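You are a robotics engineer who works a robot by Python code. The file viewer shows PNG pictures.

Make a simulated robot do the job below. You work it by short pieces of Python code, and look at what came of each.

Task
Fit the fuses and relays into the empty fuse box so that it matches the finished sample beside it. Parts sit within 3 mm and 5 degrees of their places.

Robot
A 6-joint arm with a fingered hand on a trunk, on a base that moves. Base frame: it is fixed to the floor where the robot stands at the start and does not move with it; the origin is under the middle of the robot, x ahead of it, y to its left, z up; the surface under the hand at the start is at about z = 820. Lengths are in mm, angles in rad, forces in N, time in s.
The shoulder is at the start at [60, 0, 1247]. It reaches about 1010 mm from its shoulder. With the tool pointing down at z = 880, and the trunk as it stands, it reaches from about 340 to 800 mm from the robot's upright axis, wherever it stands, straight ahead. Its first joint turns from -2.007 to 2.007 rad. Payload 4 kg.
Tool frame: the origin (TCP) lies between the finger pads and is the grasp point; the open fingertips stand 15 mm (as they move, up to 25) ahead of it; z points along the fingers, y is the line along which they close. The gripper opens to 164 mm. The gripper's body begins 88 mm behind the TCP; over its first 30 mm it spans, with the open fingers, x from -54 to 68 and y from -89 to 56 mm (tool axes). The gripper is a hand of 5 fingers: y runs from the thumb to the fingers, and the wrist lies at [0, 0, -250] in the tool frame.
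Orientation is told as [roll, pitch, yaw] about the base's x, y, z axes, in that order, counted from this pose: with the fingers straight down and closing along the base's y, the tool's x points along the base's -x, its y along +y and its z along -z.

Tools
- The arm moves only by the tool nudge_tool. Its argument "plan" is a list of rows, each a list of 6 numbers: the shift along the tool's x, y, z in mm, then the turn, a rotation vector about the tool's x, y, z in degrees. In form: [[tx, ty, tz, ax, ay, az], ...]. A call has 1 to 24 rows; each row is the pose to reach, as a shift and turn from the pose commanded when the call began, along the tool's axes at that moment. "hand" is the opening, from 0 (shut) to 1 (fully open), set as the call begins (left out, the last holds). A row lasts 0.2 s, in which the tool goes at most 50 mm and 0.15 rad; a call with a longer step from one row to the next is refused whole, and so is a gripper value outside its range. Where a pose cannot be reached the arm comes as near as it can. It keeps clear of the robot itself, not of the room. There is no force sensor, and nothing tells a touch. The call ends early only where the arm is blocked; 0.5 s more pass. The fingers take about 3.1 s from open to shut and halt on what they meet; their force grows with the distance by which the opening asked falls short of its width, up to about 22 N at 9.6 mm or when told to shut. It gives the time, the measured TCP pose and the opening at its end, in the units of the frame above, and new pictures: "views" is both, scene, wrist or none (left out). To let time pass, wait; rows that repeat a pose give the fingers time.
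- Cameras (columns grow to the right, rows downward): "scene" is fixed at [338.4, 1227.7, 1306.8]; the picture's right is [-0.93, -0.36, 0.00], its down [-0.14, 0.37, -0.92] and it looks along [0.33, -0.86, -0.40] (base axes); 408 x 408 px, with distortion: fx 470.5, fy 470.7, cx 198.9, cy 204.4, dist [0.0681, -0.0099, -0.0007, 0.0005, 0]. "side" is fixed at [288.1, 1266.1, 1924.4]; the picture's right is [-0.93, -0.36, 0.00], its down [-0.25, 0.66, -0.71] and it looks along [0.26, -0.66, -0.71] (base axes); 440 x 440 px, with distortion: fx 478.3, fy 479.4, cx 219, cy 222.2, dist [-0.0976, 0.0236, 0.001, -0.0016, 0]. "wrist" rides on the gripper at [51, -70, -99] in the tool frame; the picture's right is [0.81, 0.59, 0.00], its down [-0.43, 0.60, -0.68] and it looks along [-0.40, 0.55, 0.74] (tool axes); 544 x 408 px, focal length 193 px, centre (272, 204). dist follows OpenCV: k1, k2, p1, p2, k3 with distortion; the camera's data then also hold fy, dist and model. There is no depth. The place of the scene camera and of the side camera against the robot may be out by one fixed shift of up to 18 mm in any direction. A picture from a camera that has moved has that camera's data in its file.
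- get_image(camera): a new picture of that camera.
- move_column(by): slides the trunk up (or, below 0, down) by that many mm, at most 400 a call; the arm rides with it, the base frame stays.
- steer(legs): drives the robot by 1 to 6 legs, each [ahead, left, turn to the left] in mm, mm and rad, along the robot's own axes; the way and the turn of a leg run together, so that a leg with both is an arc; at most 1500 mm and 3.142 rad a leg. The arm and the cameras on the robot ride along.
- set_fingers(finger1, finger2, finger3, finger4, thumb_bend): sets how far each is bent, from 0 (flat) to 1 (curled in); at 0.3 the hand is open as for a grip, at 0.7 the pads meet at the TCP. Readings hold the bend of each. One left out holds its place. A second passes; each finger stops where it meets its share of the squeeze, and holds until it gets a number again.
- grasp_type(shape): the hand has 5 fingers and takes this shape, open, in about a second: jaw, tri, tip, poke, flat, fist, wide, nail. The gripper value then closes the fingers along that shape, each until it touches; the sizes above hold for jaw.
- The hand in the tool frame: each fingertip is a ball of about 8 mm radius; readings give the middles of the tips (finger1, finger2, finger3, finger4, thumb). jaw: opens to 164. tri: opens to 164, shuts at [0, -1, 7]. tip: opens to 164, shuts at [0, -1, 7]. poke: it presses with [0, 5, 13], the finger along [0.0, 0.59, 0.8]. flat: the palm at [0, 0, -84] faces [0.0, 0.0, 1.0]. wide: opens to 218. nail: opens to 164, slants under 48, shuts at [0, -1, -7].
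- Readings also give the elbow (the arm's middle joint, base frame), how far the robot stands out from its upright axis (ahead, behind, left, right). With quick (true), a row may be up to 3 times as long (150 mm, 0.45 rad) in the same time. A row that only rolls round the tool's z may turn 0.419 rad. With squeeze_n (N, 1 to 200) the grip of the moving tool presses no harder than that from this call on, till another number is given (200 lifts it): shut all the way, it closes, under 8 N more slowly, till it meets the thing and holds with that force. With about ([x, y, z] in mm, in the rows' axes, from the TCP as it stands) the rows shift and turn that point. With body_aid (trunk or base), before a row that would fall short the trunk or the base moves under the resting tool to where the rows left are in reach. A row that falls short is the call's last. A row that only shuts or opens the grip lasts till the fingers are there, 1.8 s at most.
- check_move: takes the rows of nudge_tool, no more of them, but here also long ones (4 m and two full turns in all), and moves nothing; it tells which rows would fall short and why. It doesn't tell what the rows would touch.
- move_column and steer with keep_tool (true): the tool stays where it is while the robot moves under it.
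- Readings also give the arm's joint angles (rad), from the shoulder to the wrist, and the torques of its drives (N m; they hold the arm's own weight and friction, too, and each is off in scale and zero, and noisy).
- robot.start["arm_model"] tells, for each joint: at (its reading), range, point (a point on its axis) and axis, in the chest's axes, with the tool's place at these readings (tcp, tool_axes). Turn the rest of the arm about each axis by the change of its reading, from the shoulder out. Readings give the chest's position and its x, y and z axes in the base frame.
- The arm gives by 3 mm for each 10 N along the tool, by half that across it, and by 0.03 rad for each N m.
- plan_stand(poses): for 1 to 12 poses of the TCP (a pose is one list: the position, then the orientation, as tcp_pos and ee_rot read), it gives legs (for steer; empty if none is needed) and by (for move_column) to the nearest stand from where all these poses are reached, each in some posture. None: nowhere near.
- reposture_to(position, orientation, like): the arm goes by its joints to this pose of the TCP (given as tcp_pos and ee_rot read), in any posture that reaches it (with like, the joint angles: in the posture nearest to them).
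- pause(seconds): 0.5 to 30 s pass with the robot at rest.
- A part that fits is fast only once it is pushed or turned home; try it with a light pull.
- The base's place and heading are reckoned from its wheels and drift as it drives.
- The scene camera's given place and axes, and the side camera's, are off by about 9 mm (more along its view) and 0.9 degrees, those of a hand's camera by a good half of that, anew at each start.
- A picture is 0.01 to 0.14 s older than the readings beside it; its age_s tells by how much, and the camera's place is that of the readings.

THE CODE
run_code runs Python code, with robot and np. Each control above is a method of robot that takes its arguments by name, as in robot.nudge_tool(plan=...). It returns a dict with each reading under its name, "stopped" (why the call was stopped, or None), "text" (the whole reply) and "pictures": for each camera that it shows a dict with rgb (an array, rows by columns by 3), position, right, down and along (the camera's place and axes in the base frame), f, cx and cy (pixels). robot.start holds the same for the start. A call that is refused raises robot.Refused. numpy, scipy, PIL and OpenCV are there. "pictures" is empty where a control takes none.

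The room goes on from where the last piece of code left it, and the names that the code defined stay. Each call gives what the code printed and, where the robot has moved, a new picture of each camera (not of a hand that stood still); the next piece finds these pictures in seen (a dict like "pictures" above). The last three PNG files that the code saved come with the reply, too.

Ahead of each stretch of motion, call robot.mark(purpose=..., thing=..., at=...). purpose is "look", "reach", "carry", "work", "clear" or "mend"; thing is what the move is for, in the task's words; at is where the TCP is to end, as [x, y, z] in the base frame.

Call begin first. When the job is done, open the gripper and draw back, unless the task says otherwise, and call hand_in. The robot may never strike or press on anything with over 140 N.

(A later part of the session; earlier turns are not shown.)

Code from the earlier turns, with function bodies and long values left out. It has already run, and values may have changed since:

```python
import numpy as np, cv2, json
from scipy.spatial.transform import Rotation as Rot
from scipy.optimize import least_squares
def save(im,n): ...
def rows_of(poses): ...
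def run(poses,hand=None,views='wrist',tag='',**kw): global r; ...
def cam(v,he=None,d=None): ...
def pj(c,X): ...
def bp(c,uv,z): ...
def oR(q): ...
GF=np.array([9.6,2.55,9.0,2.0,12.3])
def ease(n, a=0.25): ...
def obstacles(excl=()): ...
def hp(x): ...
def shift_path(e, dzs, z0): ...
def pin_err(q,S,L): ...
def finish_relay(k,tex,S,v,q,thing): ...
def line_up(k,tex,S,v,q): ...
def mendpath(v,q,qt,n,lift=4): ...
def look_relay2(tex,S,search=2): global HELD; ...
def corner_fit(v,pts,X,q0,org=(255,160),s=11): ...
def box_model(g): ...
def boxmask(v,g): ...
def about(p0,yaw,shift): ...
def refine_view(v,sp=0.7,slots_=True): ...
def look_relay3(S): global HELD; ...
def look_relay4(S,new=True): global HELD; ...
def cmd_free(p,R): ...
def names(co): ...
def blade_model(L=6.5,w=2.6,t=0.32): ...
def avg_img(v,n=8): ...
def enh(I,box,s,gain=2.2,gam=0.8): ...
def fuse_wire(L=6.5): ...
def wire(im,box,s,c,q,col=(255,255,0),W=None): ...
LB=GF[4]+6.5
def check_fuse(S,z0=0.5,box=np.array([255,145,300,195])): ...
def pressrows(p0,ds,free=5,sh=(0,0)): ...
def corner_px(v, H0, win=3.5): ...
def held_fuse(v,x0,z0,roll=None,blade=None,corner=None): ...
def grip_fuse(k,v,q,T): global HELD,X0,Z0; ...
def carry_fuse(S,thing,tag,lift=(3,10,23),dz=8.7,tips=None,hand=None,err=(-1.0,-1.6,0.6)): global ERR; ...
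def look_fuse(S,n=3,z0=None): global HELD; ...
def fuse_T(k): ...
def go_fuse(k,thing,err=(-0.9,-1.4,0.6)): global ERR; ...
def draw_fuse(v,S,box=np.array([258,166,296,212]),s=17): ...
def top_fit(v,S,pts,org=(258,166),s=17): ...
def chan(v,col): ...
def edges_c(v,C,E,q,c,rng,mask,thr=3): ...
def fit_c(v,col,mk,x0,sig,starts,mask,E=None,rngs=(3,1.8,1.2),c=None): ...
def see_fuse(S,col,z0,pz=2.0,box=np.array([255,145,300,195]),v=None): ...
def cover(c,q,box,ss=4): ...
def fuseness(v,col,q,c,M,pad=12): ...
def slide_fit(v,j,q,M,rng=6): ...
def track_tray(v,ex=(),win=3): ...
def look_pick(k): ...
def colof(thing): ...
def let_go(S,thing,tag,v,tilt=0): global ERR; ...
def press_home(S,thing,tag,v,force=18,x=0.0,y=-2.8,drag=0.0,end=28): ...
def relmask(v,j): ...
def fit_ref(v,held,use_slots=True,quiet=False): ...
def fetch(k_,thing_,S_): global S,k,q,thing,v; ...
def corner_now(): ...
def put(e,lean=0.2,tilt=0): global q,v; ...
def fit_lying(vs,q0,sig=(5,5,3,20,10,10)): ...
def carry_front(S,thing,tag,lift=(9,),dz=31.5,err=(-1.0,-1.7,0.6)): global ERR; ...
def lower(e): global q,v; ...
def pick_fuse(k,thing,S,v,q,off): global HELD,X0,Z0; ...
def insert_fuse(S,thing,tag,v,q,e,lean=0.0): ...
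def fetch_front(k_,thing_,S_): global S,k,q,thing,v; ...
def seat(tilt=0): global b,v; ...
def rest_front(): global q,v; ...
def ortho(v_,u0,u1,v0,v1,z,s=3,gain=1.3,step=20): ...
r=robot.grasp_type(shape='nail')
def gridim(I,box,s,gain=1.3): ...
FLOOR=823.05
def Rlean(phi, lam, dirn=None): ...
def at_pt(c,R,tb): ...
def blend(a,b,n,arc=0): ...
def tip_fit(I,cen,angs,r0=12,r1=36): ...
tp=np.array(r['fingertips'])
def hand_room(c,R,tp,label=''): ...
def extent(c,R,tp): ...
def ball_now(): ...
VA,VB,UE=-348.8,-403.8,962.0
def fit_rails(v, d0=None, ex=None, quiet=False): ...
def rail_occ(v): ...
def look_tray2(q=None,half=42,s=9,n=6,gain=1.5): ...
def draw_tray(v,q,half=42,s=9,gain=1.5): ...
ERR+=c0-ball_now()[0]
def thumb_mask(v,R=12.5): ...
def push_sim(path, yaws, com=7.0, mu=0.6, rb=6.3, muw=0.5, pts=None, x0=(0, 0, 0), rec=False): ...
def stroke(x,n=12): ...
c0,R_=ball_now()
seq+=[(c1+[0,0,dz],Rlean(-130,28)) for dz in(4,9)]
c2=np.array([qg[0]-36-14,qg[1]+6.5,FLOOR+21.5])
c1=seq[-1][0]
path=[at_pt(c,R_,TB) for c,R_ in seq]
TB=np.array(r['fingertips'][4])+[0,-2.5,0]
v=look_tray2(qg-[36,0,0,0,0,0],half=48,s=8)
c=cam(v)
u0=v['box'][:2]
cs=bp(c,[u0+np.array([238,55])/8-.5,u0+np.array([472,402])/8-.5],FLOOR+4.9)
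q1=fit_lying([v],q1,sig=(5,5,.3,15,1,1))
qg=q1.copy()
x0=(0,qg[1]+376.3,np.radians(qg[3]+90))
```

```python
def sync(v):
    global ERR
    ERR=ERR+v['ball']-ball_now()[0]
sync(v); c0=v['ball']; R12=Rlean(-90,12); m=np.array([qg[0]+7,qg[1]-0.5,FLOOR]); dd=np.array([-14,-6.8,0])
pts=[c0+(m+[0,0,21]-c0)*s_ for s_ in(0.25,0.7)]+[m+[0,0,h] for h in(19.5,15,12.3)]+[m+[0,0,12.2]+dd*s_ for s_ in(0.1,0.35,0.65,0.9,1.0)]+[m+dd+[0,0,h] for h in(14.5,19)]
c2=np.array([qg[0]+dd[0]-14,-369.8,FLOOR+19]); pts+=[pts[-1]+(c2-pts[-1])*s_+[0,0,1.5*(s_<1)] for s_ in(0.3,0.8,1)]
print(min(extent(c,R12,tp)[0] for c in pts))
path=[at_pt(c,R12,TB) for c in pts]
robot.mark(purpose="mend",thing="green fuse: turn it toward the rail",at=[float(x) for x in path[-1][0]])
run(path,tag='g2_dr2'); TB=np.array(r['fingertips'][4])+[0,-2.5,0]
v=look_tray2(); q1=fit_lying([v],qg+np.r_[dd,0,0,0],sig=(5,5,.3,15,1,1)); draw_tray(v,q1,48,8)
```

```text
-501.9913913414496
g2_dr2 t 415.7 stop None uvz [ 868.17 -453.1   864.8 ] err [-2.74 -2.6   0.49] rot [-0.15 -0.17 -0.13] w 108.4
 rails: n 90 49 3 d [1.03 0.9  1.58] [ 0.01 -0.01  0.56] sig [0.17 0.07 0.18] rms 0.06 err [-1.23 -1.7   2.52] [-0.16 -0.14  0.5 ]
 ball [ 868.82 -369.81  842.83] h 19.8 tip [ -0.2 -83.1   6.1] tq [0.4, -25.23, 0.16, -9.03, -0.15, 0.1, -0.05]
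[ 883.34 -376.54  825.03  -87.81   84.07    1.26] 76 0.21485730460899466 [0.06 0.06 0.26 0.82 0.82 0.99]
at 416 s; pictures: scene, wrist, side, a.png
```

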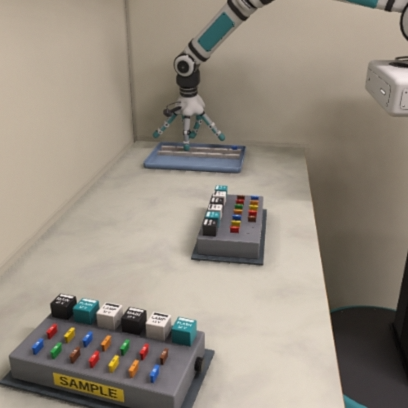

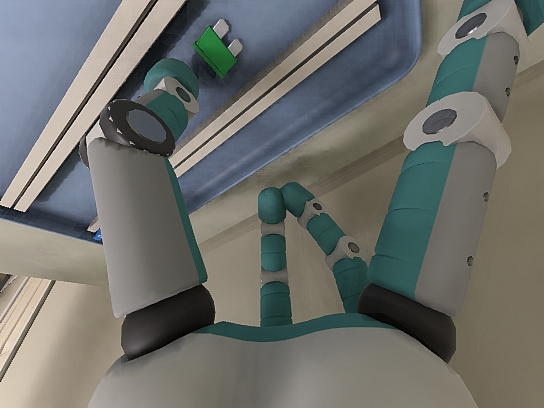

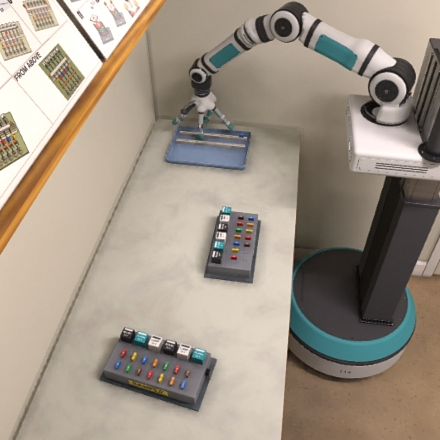

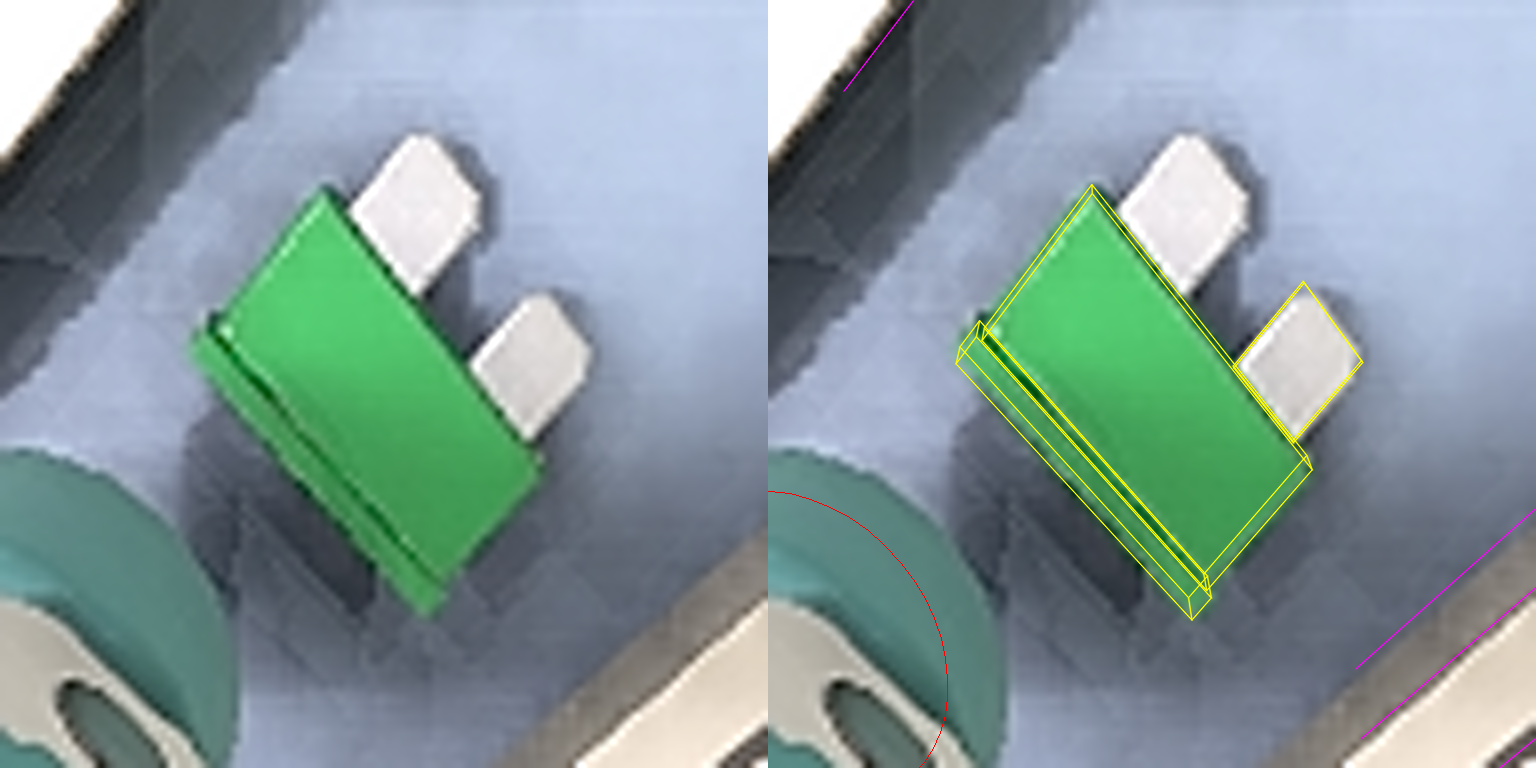

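```python
qg=q1.copy(); sync(v); c0=v['ball']
pts=[np.array([u_,-369.5,FLOOR+h]) for u_,h in[(869,15.5),(870,12),(872.5,10.9),(877,10.9),(883,10.9),(889,10.9),(895,10.9),(899.5,10.9),(901,10.9)]]
path=[at_pt(c,R12,TB) for c in pts]; print(min(extent(c,R12,tp)[0] for c in pts))
robot.mark(purpose="mend",thing="green fuse: turn it toward the rail",at=[float(x) for x in path[-1][0]])
run(path,tag='g2_pu1'); TB=np.array(r['fingertips'][4])+[0,-2.5,0]
v=look_tray2(); q0=np.array([903,-376,825.4,-135,88,0]); draw_tray(v,q0,48,8)
```

```text
-494.3678338268736
g2_pu1 t 417.8 stop None uvz [ 901.14 -451.35  857.4 ] err [-1.94 -1.16  1.97] rot [-0.03 -0.06 -0.13] w 108.4
 rails: n 90 35 6 d [ 1.24 -0.36  0.69] [ 0.   -0.    0.62] sig [0.11 0.06 0.17] rms 0.06 err [-0.65 -1.46  2.65] [-0.08  0.02  0.49]
 ball [ 901.52 -369.23  834.2 ] h 11.2 tip [ -0.2 -83.1   6.1] tq [0.16, -26.31, 0.39, -9.18, -0.2, 0.03, -0.01]
at 418 s; pictures: scene, wrist, side, a.png
```

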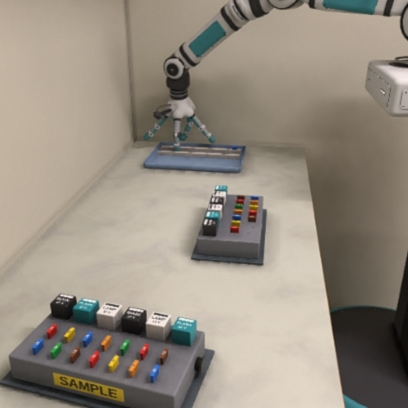

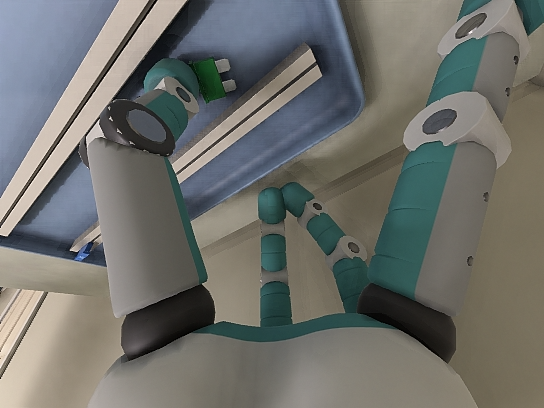

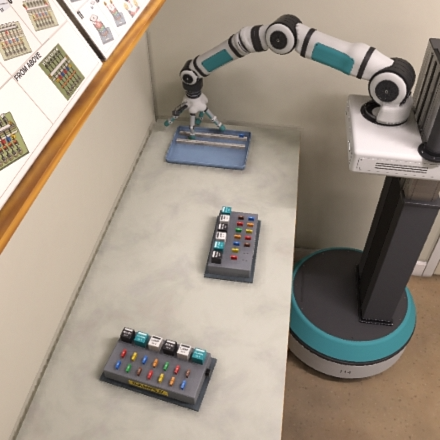

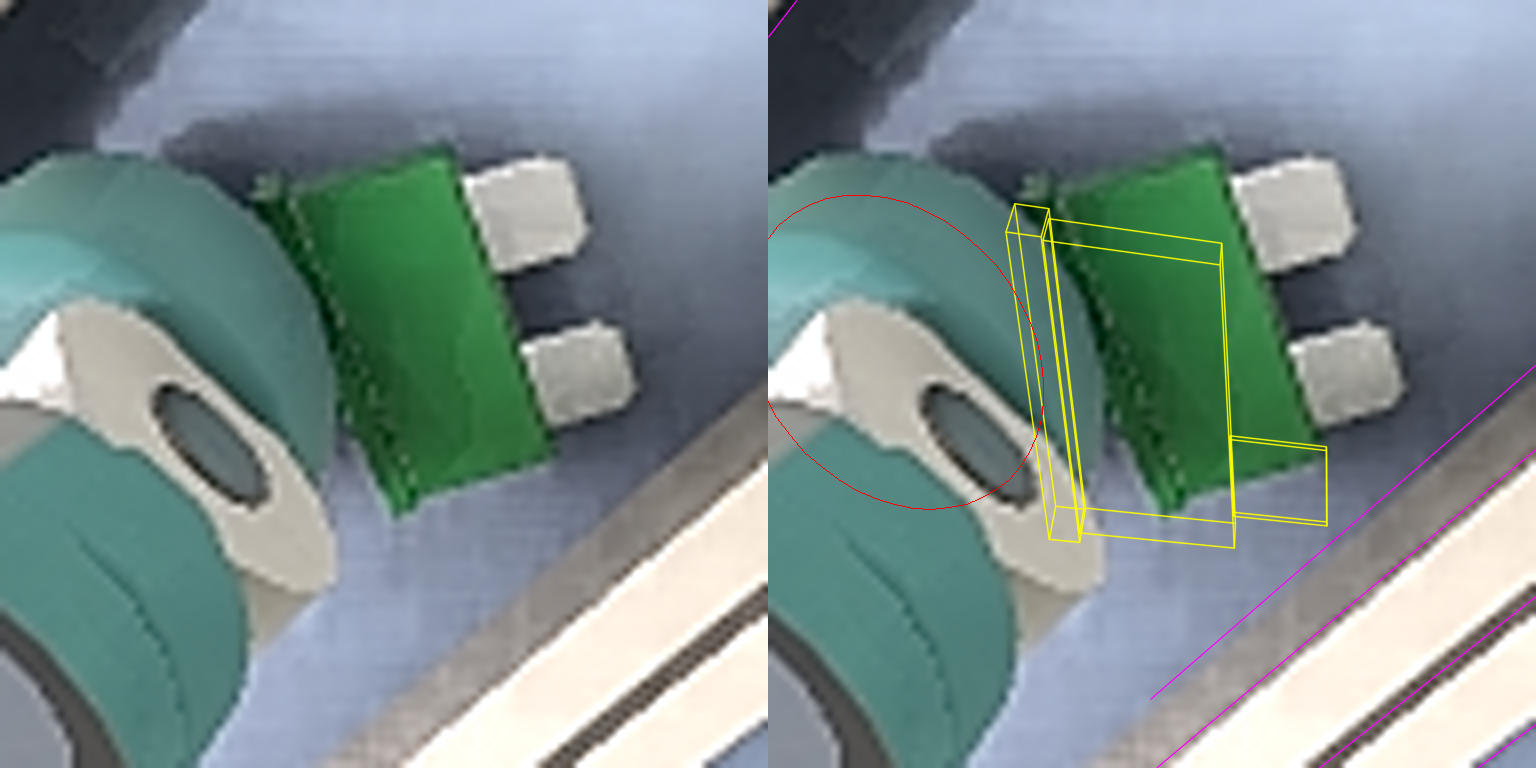

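```python
v['occ']=v['occ']|thumb_mask(v)
def fit_flat(v,pa,pb,s=8):
    # start from the two upper corners of the body's blade-side edge (+l first), as seen in a.png
    c=cam(v); cs=bp(c,[v['box'][:2]+np.array(p_)/s-.5 for p_ in(pa,pb)],FLOOR+4.2); yaw=np.degrees(np.arctan2(*(cs[1]-cs[0])[[1,0]]))
    q=np.array([0,0,825.5,yaw,87.6,0.5]); q[:2]=cs.mean(0)[:2]+(oR(q)[:,2]*12.3)[:2]
    return fit_lying([v],q,sig=(3,3,.2,10,.5,.5))
q1=fit_flat(v,(450,147),(557,455)); draw_tray(v,q1,48,8); qg=q1.copy()
bl=oR(q1).T@(v['ball']-q1[:3]); print('ball in fuse: behind cap',bl[2],'left',-bl[0],'above',bl[1])
x0=(qg[0]-900,qg[1]+376.3,np.radians(qg[3]+90)); b0=v['ball'][:2]-[900,-376.3]; print(x0,b0)
# model check on the first half
P=np.c_[np.linspace(-27.5,b0[0],12),np.full(12,7.0)]
for mu in(0.3,0.6,1.0): print(mu,push_sim(P,np.zeros(12),mu=mu,rb=bl[2],x0=(-16.7,-0.2,np.radians(2.2)))[-1].round(1))
for L,l1 in[(24,7.3),(30,7.3),(36,7.3),(30,5)]:
    P=np.c_[np.linspace(b0[0],b0[0]+L,11),np.linspace(b0[1],l1,11)]; print(L,l1)
    for mu in(0.3,0.8):
        o=push_sim(P,np.zeros(11),mu=mu,rb=bl[2],x0=x0); print('   mu',mu,'half',o[4].round(1),'end',o[-1].round(1))
```

```text
[ 906.91 -377.53  825.51 -115.02   87.58    0.49] 38 0.07584561479194657 [0.07 0.09 0.19 0.59 0.49 0.5 ]
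ball in fuse: behind cap 8.714692742482525 left 5.334413352855153 above 8.3082208483302
(np.float64(6.906331355627572), np.float64(-1.2250901013280213), np.float64(-0.43667444666563715)) [1.52 7.07]
0.3 [  5.7  -1.  -47.2  -8.7   2.4]
0.6 [  7.    0.2 -49.8  -8.7   0.2]
1.0 [  7.4   0.6 -50.9  -8.7  -0.5]
24 7.3
   mu 0.3 half [ 17.8  -0.4 -54.4  -8.7   0.9] end [ 30.2  -1.2 -90.   -8.5  -4.7]
   mu 0.8 half [ 17.9  -0.5 -52.7  -8.7   1.2] end [ 32.8  -1.2 -90.2  -8.5  -7.3]
30 7.3
   mu 0.3 half [ 21.7   0.2 -65.6  -8.5  -1.8] end [ 30.2  -1.2 -90.1  -8.5   1.3]
   mu 0.8 half [ 21.3   0.1 -62.3  -8.5  -1. ] end [ 37.4  -1.2 -90.2  -8.5  -5.9]
36 7.3
   mu 0.3 half [ 26.   -0.  -77.6  -8.4  -4.8] end [ 32.4  -0.5 -96.5  -8.3   4.2]
   mu 0.8 half [ 25.6   0.1 -74.5  -8.5  -4. ] end [ 41.8  -1.2 -90.3  -8.5  -4.3]
30 5
   mu 0.3 half [ 24.9   0.2 -74.1  -7.9  -6.5] end [ 46.9  -1.2 -90.   -6.2 -15.4]
   mu 0.8 half [ 24.6   0.2 -72.6  -8.   -6. ] end [ 46.9  -1.2 -90.   -6.2 -15.4]
at 418 s; pictures: a.png
```

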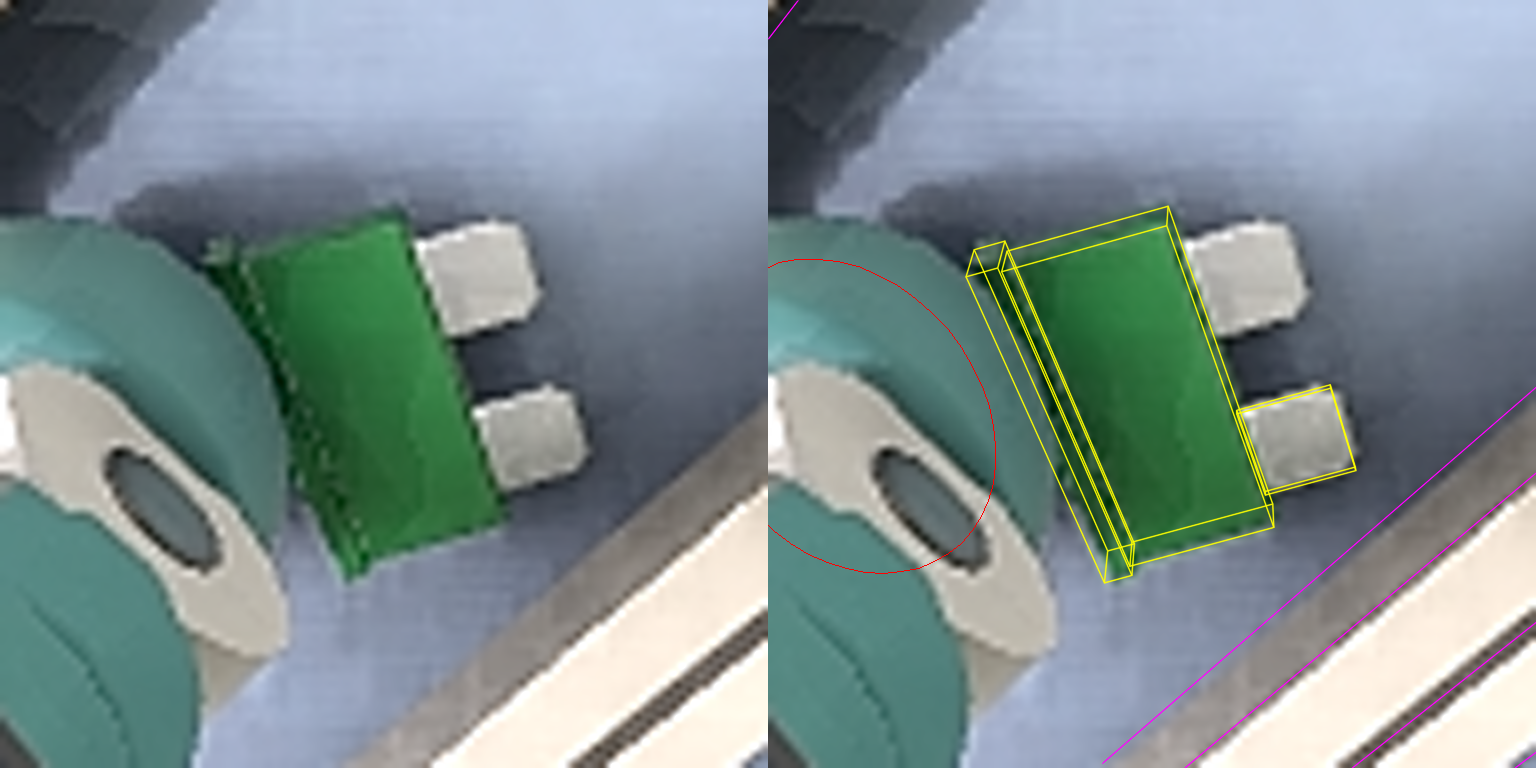

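```python
sync(v); c0=v['ball']
pts=[np.array([c0[0]+du,-368.7,FLOOR+h]) for du,h in[(1.5,10.9),(6,10.9),(11.5,11.0),(17,11.1),(22.5,11.2),(26.5,11.3),(28,11.3)]]
path=[at_pt(c,R12,TB) for c in pts]
robot.mark(purpose="mend",thing="green fuse: turn it toward the rail",at=[float(x) for x in path[-1][0]])
run(path,tag='g2_pu2'); TB=np.array(r['fingertips'][4])+[0,-2.5,0]
v=look_tray2(); q0=np.array([932,-377,825.4,-160,88,0]); draw_tray(v,q0,48,8)
```

```text
g2_pu2 t 419.5 stop None uvz [ 930.19 -450.67  855.3 ] err [-0.9  -1.01 -0.28] rot [-0.03 -0.06 -0.13] w 108.4
 rails: n 87 24 6 d [0.61 0.45 1.61] [ 0.01 -0.01  0.61] sig [0.12 0.06 0.17] rms 0.07 err [-0.78 -1.13  1.7 ] [-0.04  0.    0.48]
 ball [ 929.42 -368.35  833.46] h 10.4 tip [ -0.2 -83.1   6.1] tq [0.28, -27.68, 0.31, -9.83, -0.23, 0.0, -0.05]
at 420 s; pictures: scene, wrist, side, a.png
```

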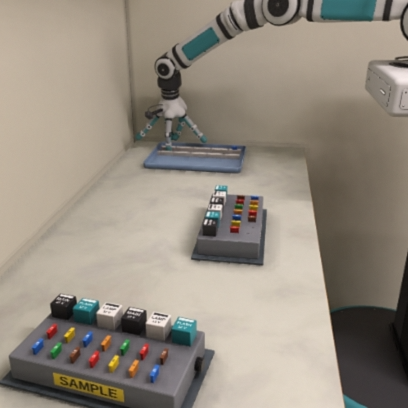

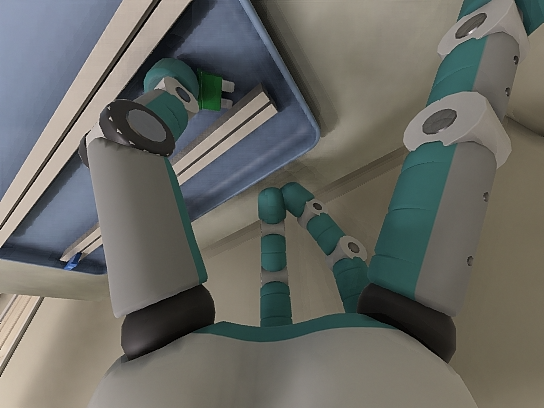

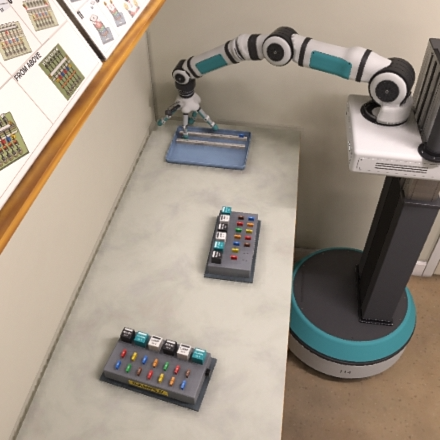

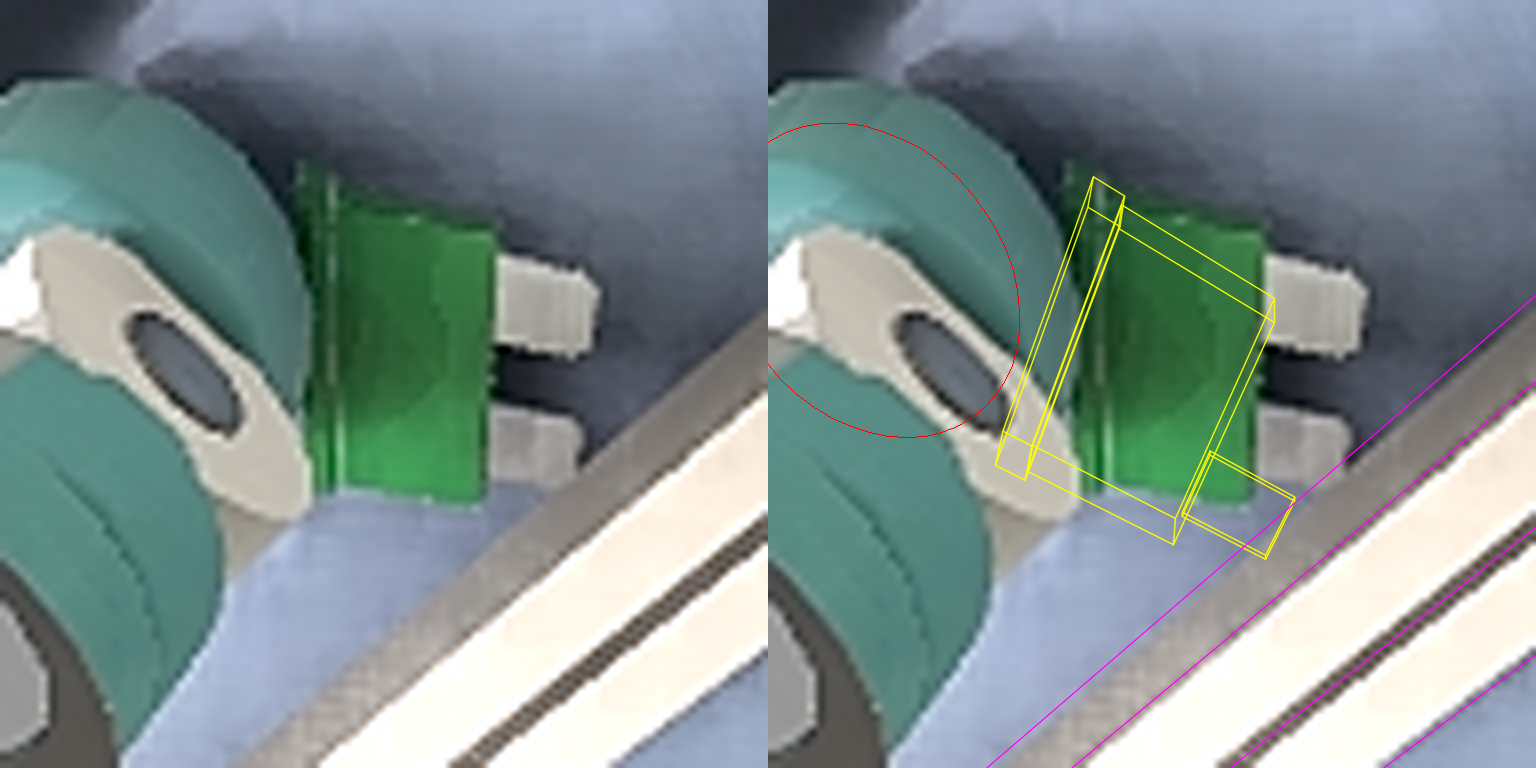

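```python
v['occ']=v['occ']|thumb_mask(v)
def fit_pts(v,prs,q0,sig=(4,4,4,15,20,15),s=8,w=0.4):
    X=np.array([a for a,b in prs],float); U=np.array([v['box'][:2]+np.array(b)/s-.5 for a,b in prs]); c=cam(v); q0=np.array(q0,float)
    f=lambda q:np.r_[((pj(c,X@oR(q).T+q[:3])-U)/w).ravel(),(q-q0)/sig]
    s_=least_squares(f,q0); print(s_.x,(s_.fun[:-6]*w).round(1),np.sqrt(np.diag(np.linalg.pinv(s_.jac.T@s_.jac)))); return s_.x
H_=GF[4]
prs=[([-9.3,2.45,0],(298,160)),([-8.9,1.85,-H_],(497,232)),([8.9,1.85,-H_],(485,507)),([9.3,2.45,-2],(335,492)),([-7.38,0.3,-H_],(497,255)),([-2.2,0.3,-H_],(495,343)),([2.2,0.3,-H_],(491,403)),([7.38,.3,-H_],(487,478)),([-2.2,.3,-LB],(593,360)),([-7.38,.3,-LB],(601,273))]
q1=fit_pts(v,prs,[934,-376,826,-138,85,0]); q1=fit_lying([v],q1,sig=(.5,.5,.5,2,3,2)); draw_tray(v,q1,48,8)
def corners(q):
    for nm,X in[('cap +l',[-9.3,-2.45,0]),('cap -l',[9.3,-2.45,0]),('body +l',[-8.9,-1.85,-H_]),('body -l',[8.9,-1.85,-H_]),('tip +l',[-7.4,0,-LB]),('tip -l',[7.4,0,-LB])]: print('  ',nm,oR(q)@X+q[:3]-[0,0,FLOOR])
corners(q1); bl=oR(q1).T@(v['ball']-q1[:3]); print('ball in fuse: behind cap',bl[2],'left',-bl[0],'above',bl[1])
```

```text
[ 933.03 -378.55  823.36 -132.06   95.77  -11.37] [-0.3  1.2  0.3 -0.5 -0.2  0.5 -0.5 -0.8  0.5 -0.7  0.1 -0.9  0.1  0.3  0.1  0.5 -0.1  0.  -0.1  0.3] [0.38 0.32 1.08 2.57 2.73 3.74]
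[ 932.64 -378.39  823.37 -132.38   94.53  -11.69] 30 0.11677971093519741 [0.21 0.18 0.45 1.18 2.59 1.67]
   cap +l [ 939.64 -372.83   -3.24]
   cap -l [ 925.48 -384.68   -0.96]
   body +l [ 947.41 -382.41   -1.46]
   body -l [ 933.86 -393.74    0.72]
   tip +l [ 950.54 -388.01    1.15]
   tip -l [ 939.28 -397.43    2.96]
ball in fuse: behind cap 8.760578891047679 left 2.7107671622547436 above 11.349323928358498
at 420 s; pictures: a.png
```

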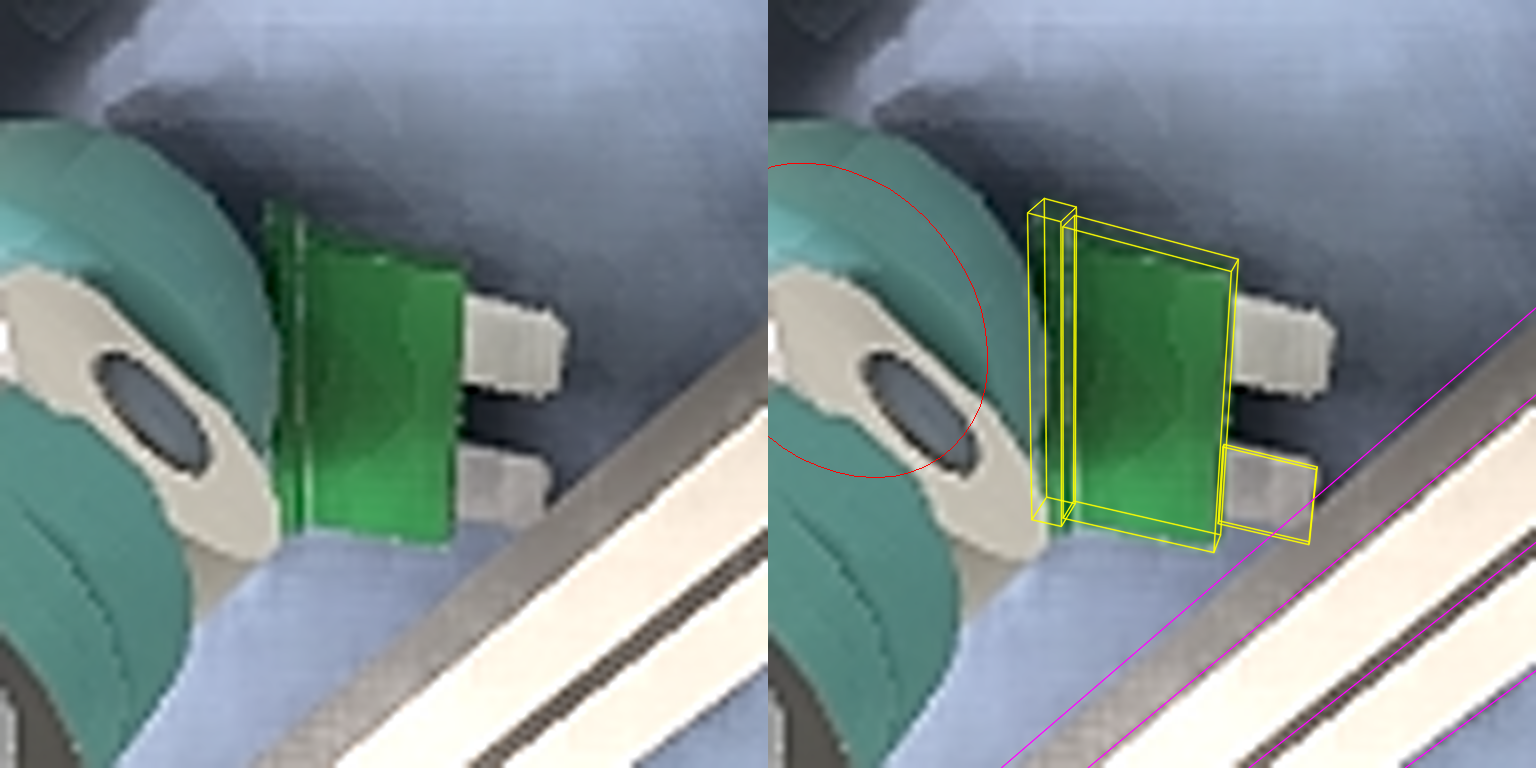

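```python
qf=fit_pts(v,[(a,np.array(b)+(np.array([152+0,0])*0)) for a,b in []] or [(a,(np.array(b)+(BOX0-v['box'][:2])*8)) for a,b in prs],[934,-376,825.5,-138,87.6,0],sig=(4,4,.1,15,.3,.3)) if 'BOX0' in globals() else None
q2=fit_lying([v],np.array([932.3,-377.6,825.5,-135,87.6,0]),sig=(2,2,.1,8,.3,.3)); corners(q2); draw_tray(v,q2,48,8,gain=1.9)
q3=fit_lying([v],q2,sig=(2,2,2,8,8,8)); corners(q3)
bl=oR(q2).T@(v['ball']-q2[:3]); print('ball in fuse: behind cap',bl[2],'left',-bl[0],'above',bl[1])
```

```text
[ 932.91 -378.25  825.5  -140.26   87.6    -0.01] 33 0.07633652262923721 [0.08 0.08 0.1  0.59 0.3  0.3 ]
   cap +l [ 939.99 -372.23    0.  ]
   cap -l [ 925.69 -384.12    0.  ]
   body +l [ 947.65 -382.06    0.08]
   body -l [ 933.96 -393.44    0.08]
   tip +l [ 950.7  -388.07    1.66]
   tip -l [ 939.32 -397.53    1.66]
[ 932.2  -378.79  824.46 -144.22   85.9     6.06] 37 0.08956364911004205 [0.38 0.28 1.08 2.24 3.69 3.34]
   cap +l [ 939.38 -372.65   -0.38]
   cap -l [ 925.07 -384.46   -1.68]
   body +l [ 947.01 -382.49   -0.65]
   body -l [ 933.32 -393.8    -1.9 ]
   tip +l [ 949.99 -388.61    0.65]
   tip -l [ 938.61 -398.01   -0.39]
ball in fuse: behind cap 10.16779100367261 left 3.651297545443609 above 7.53783613151897
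at 420 s; pictures: a.png
```

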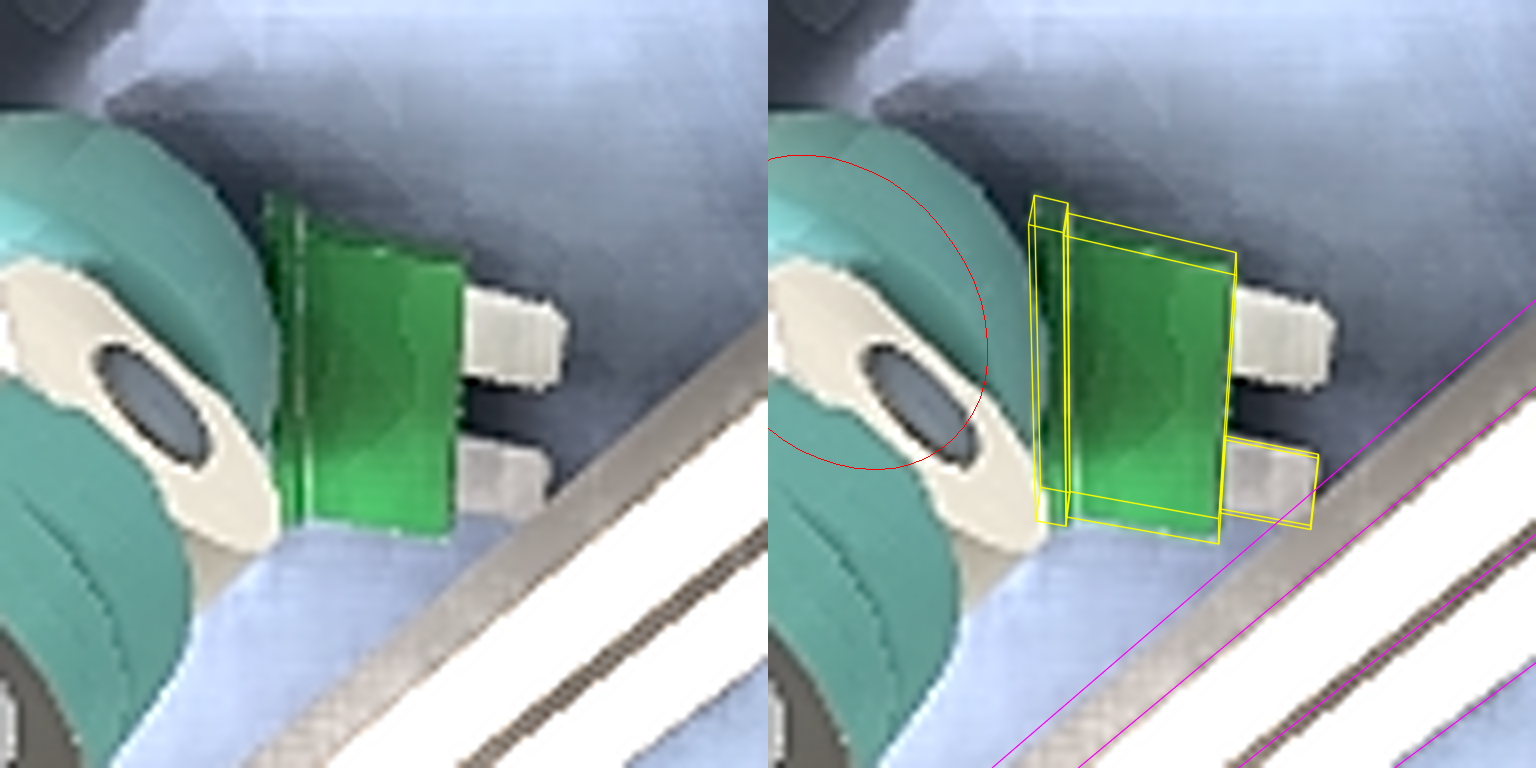

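```python
qg=q2.copy(); sync(v); c0=v['ball']; print(r['joint angles'])
Ru=lambda b,R:Rot.from_euler('y',-b,degrees=True).as_matrix()@R      # wrist leans toward the robot
seq=[(np.array([c0[0]+du,vv,FLOOR+10.8]),Ru(b,R12)) for du,vv,b in[(1.5,-368.1,0.2),(5,-367.7,0.7),(9,-367.6,1.3),(13,-367.7,1.9),(16.5,-368,2.3),(18,-368.1,2.5)]]
print([np.round(extent(c,R_,tp)).tolist() for c,R_ in seq])
path=[at_pt(c,R_,TB) for c,R_ in seq]; ck=robot.check_move(plan=rows_of(path))['text']; print(ck[:200]); assert ck.startswith('every')
robot.mark(purpose="mend",thing="green fuse: turn it toward the rail",at=[float(x) for x in path[-1][0]])
run(path,tag='g2_pu3'); TB=np.array(r['fingertips'][4])+[0,-2.5,0]; print(r['joint angles'])
v=look_tray2(); q0=np.array([946,-377.5,825.5,-172,87.6,0]); draw_tray(v,q0,48,8,gain=1.9)
```

```text
[0.34, 1.375, 0.0, 0.738, -0.239, 0.97, 1.361]
[[-493.0, 1056.0, 21.0], [-493.0, 1059.0, 21.0], [-492.0, 1063.0, 21.0], [-493.0, 1067.0, 21.0], [-493.0, 1070.0, 21.0], [-493.0, 1071.0, 21.0]]
every row is in reach
fingertips at the last pose, as now bent (base frame): [[1124.0, -172.0, 864.0], [1030.0, -241.0, 852.0], [1018.0, -234.0, 854.0], [904.0, -221.0, 855.0], [1006.0, -156.0, 833.0]
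g2_pu3 t 421.2 stop None uvz [ 946.12 -451.36  855.9 ] err [-1.93 -1.95 -0.06] rot [ 0.14  0.04 -0.07] w 108.5
[0.337, 1.405, 0.0, 0.677, -0.223, 0.96, 1.36]
 rails: n 77 23 9 d [1.46 0.98 0.91] [-0.   -0.03  0.56] sig [0.1  0.07 0.18] rms 0.07 err [-0.75 -0.62  1.45] [0.13 0.1  0.48]
 ball [ 947.4  -367.52  833.85] h 10.8 tip [ -0.2 -83.1   6.1] tq [0.77, -28.08, 0.33, -9.71, -0.18, -0.13, 0.01]
at 421 s; pictures: scene, wrist, side, a.png
```

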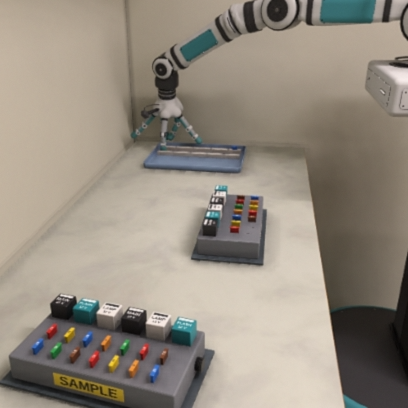

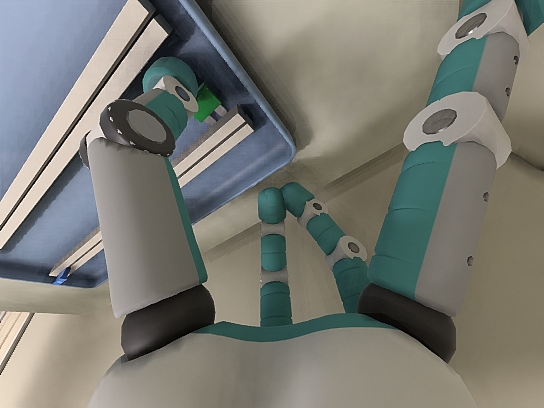

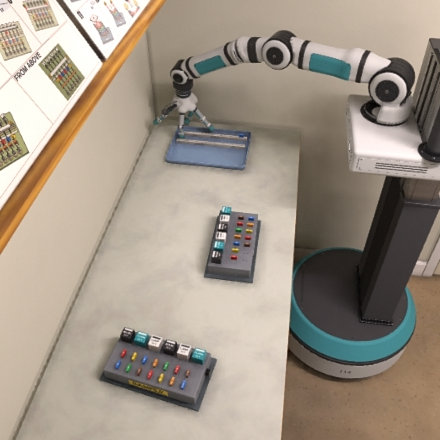

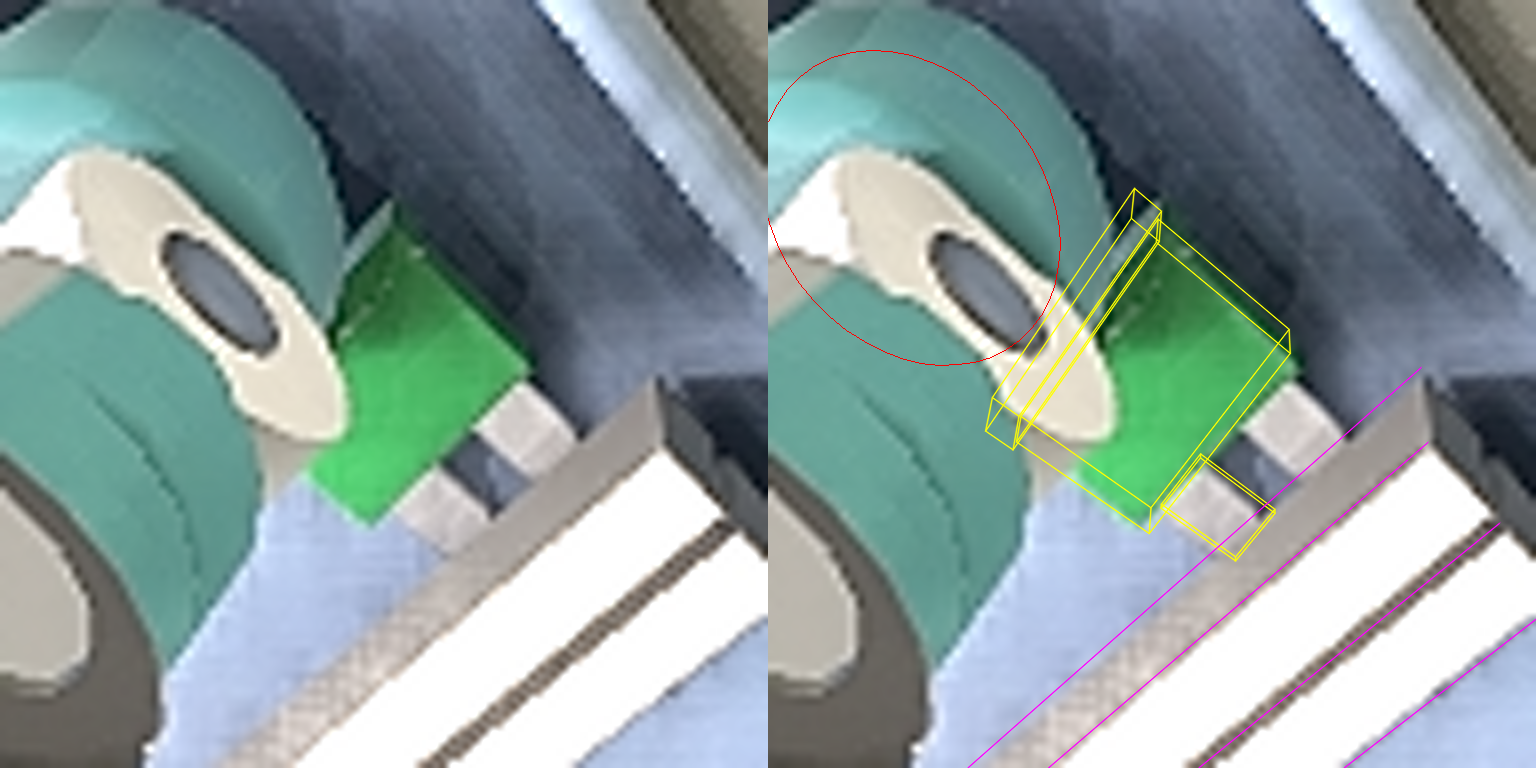

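```python
v['occ']=v['occ']|thumb_mask(v)
q2=fit_flat(v,(528,368),(370,525)); corners(q2); draw_tray(v,q2,48,8,gain=1.9); qg=q2.copy()
bl=oR(q2).T@(v['ball']-q2[:3]); print('ball in fuse: behind cap',bl[2],'left',-bl[0],'above',bl[1])
save(ortho(v,925,985,-415,-345,FLOOR+2,s=12,gain=1.5,step=5),'b.png')
```

```text
[ 946.63 -377.75  825.48 -178.37   87.55    0.55] 34 0.09602251278235203 [0.15 0.07 0.2  0.53 0.5  0.5 ]
   cap +l [ 955.94 -377.33    0.04]
   cap -l [ 937.35 -377.97   -0.07]
   body +l [ 955.97 -389.79    0.11]
   body -l [ 938.18 -390.4    -0.  ]
   tip +l [ 954.69 -396.41    1.67]
   tip -l [ 939.9  -396.92    1.58]
ball in fuse: behind cap 10.551115325162215 left 1.171161833670939 above 7.914692364539572
at 421 s; pictures: a.png, b.png
```

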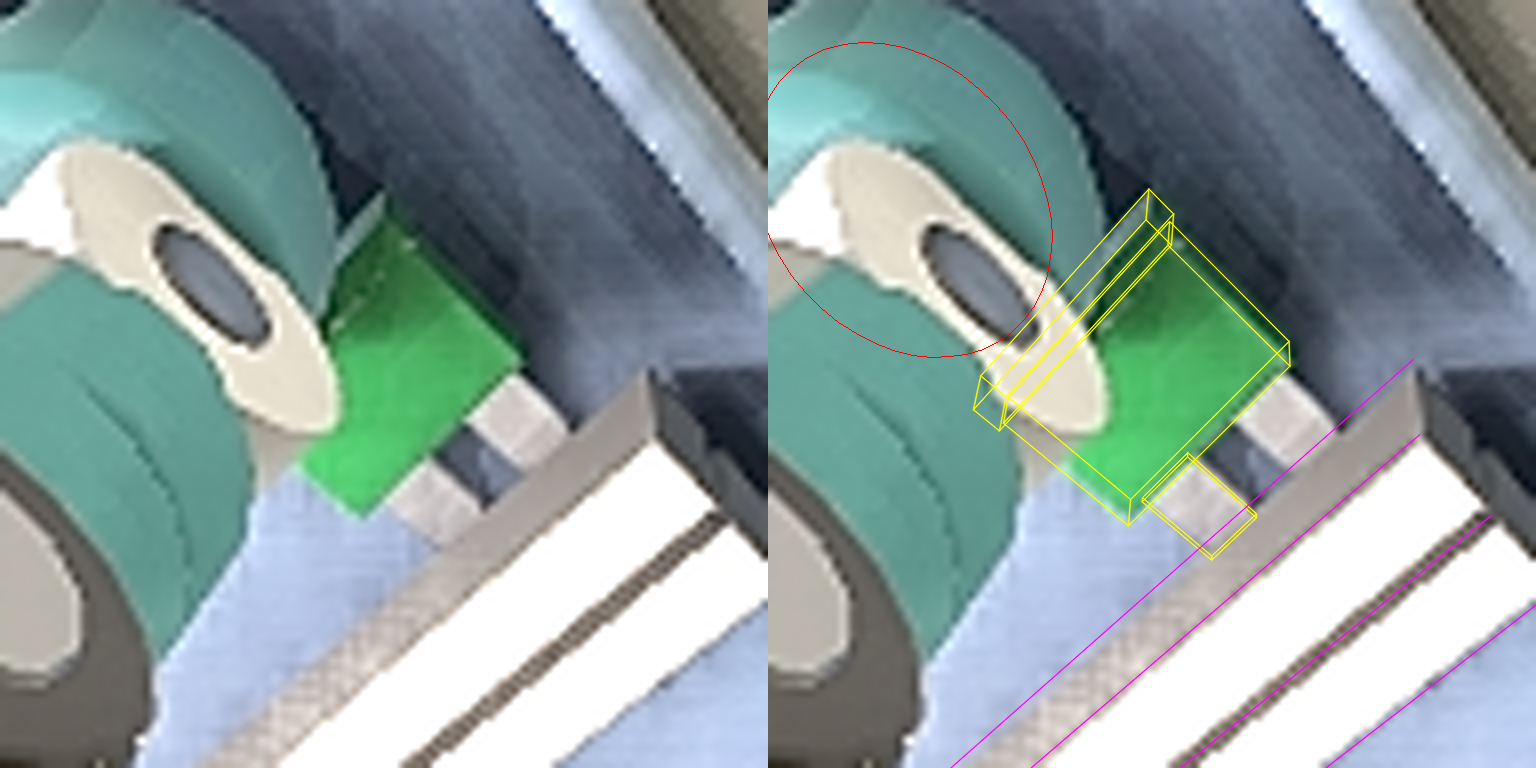

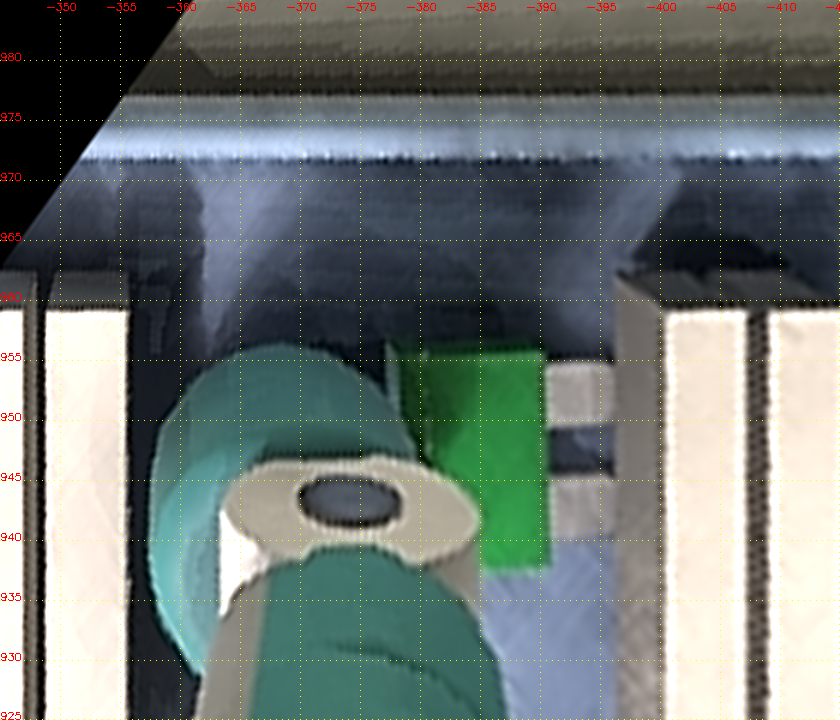

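```python
sync(v); cA,R_=ball_now(); TB=np.array(r['fingertips'][4],float); c0=ball_now()[0]; print(c0-[0,VB+7.5,FLOOR])
RB_=10.3; VWALL=VB+7.5
def arc_c(th,al,b,pre):
    t=np.radians(th); a=np.radians(al)
    E=np.array([-0.3,0.3])+19.15*np.array([np.cos(t),np.sin(t)])+b*np.array([-np.sin(t),np.cos(t)])
    c=E+RB_*np.array([np.cos(a),np.sin(a)])-pre*np.array([np.cos(t),np.sin(t)])
    return np.array([946.8,VWALL+c[0],FLOOR+c[1]])
pts=[arc_c(6.5,36,2.45,0.8),arc_c(6.5,36,2.45,1.6)]+[arc_c(t,max(t,36),2.45-RB_*np.radians(max(0,t-36)),1.7) for t in(9,13,18,23,28,33,37,40)]
print((np.array(pts)-[0,VWALL,FLOOR]).round(1))
RP=Ru(2.5,R12); path=[at_pt(c,RP,TB) for c in pts]; print(min(extent(c,RP,tp)[0] for c in pts))
robot.mark(purpose="mend",thing="green fuse: tip it up against the rail",at=[float(x) for x in path[-1][0]])
run(path,tag='g2_pv1'); TB0=TB.copy(); TB=np.array(r['fingertips'][4],float)
def q_tilt(th,xt=-0.3,u_=946.7,ht=0.3):
    t=np.radians(th); return np.array([u_,VWALL+xt+LB*np.cos(t),FLOOR+ht+LB*np.sin(t),180,90-th,0])
v=look_tray2(q_tilt(40),48,8,gain=1.9)
```

```text
[947.38  26.34  11.32]
[[946.8  26.   10.9]
 [946.8  25.2  10.8]
 [946.8  24.9  11.5]
 [946.8  24.5  12.7]
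 [946.8  23.9  14.1]
 [946.8  23.1  15.4]
 [946.8  22.3  16.7]
 [946.8  21.3  17.9]
 [946.8  20.5  18.8]
 [946.8  19.8  19.5]]
-498.87734825280126
g2_pv1 t 423.5 stop None uvz [ 945.74 -458.14  863.5 ] err [-1.74 -2.23 -0.61] rot [ 0.14  0.04 -0.18] w 108.4
 rails: n 84 23 6 d [1.39 0.59 1.15] [ 0.01 -0.01  0.65] sig [0.11 0.07 0.18] rms 0.07 err [-0.49 -1.34  1.3 ] [0.07 0.02 0.47]
 ball [ 947.12 -377.2   842.28] h 19.2 tip [ -0.2 -83.1   6.1] tq [0.59, -27.09, 0.4, -10.42, -0.17, 0.02, -0.01]
at 424 s; pictures: scene, wrist, side, a.png
```

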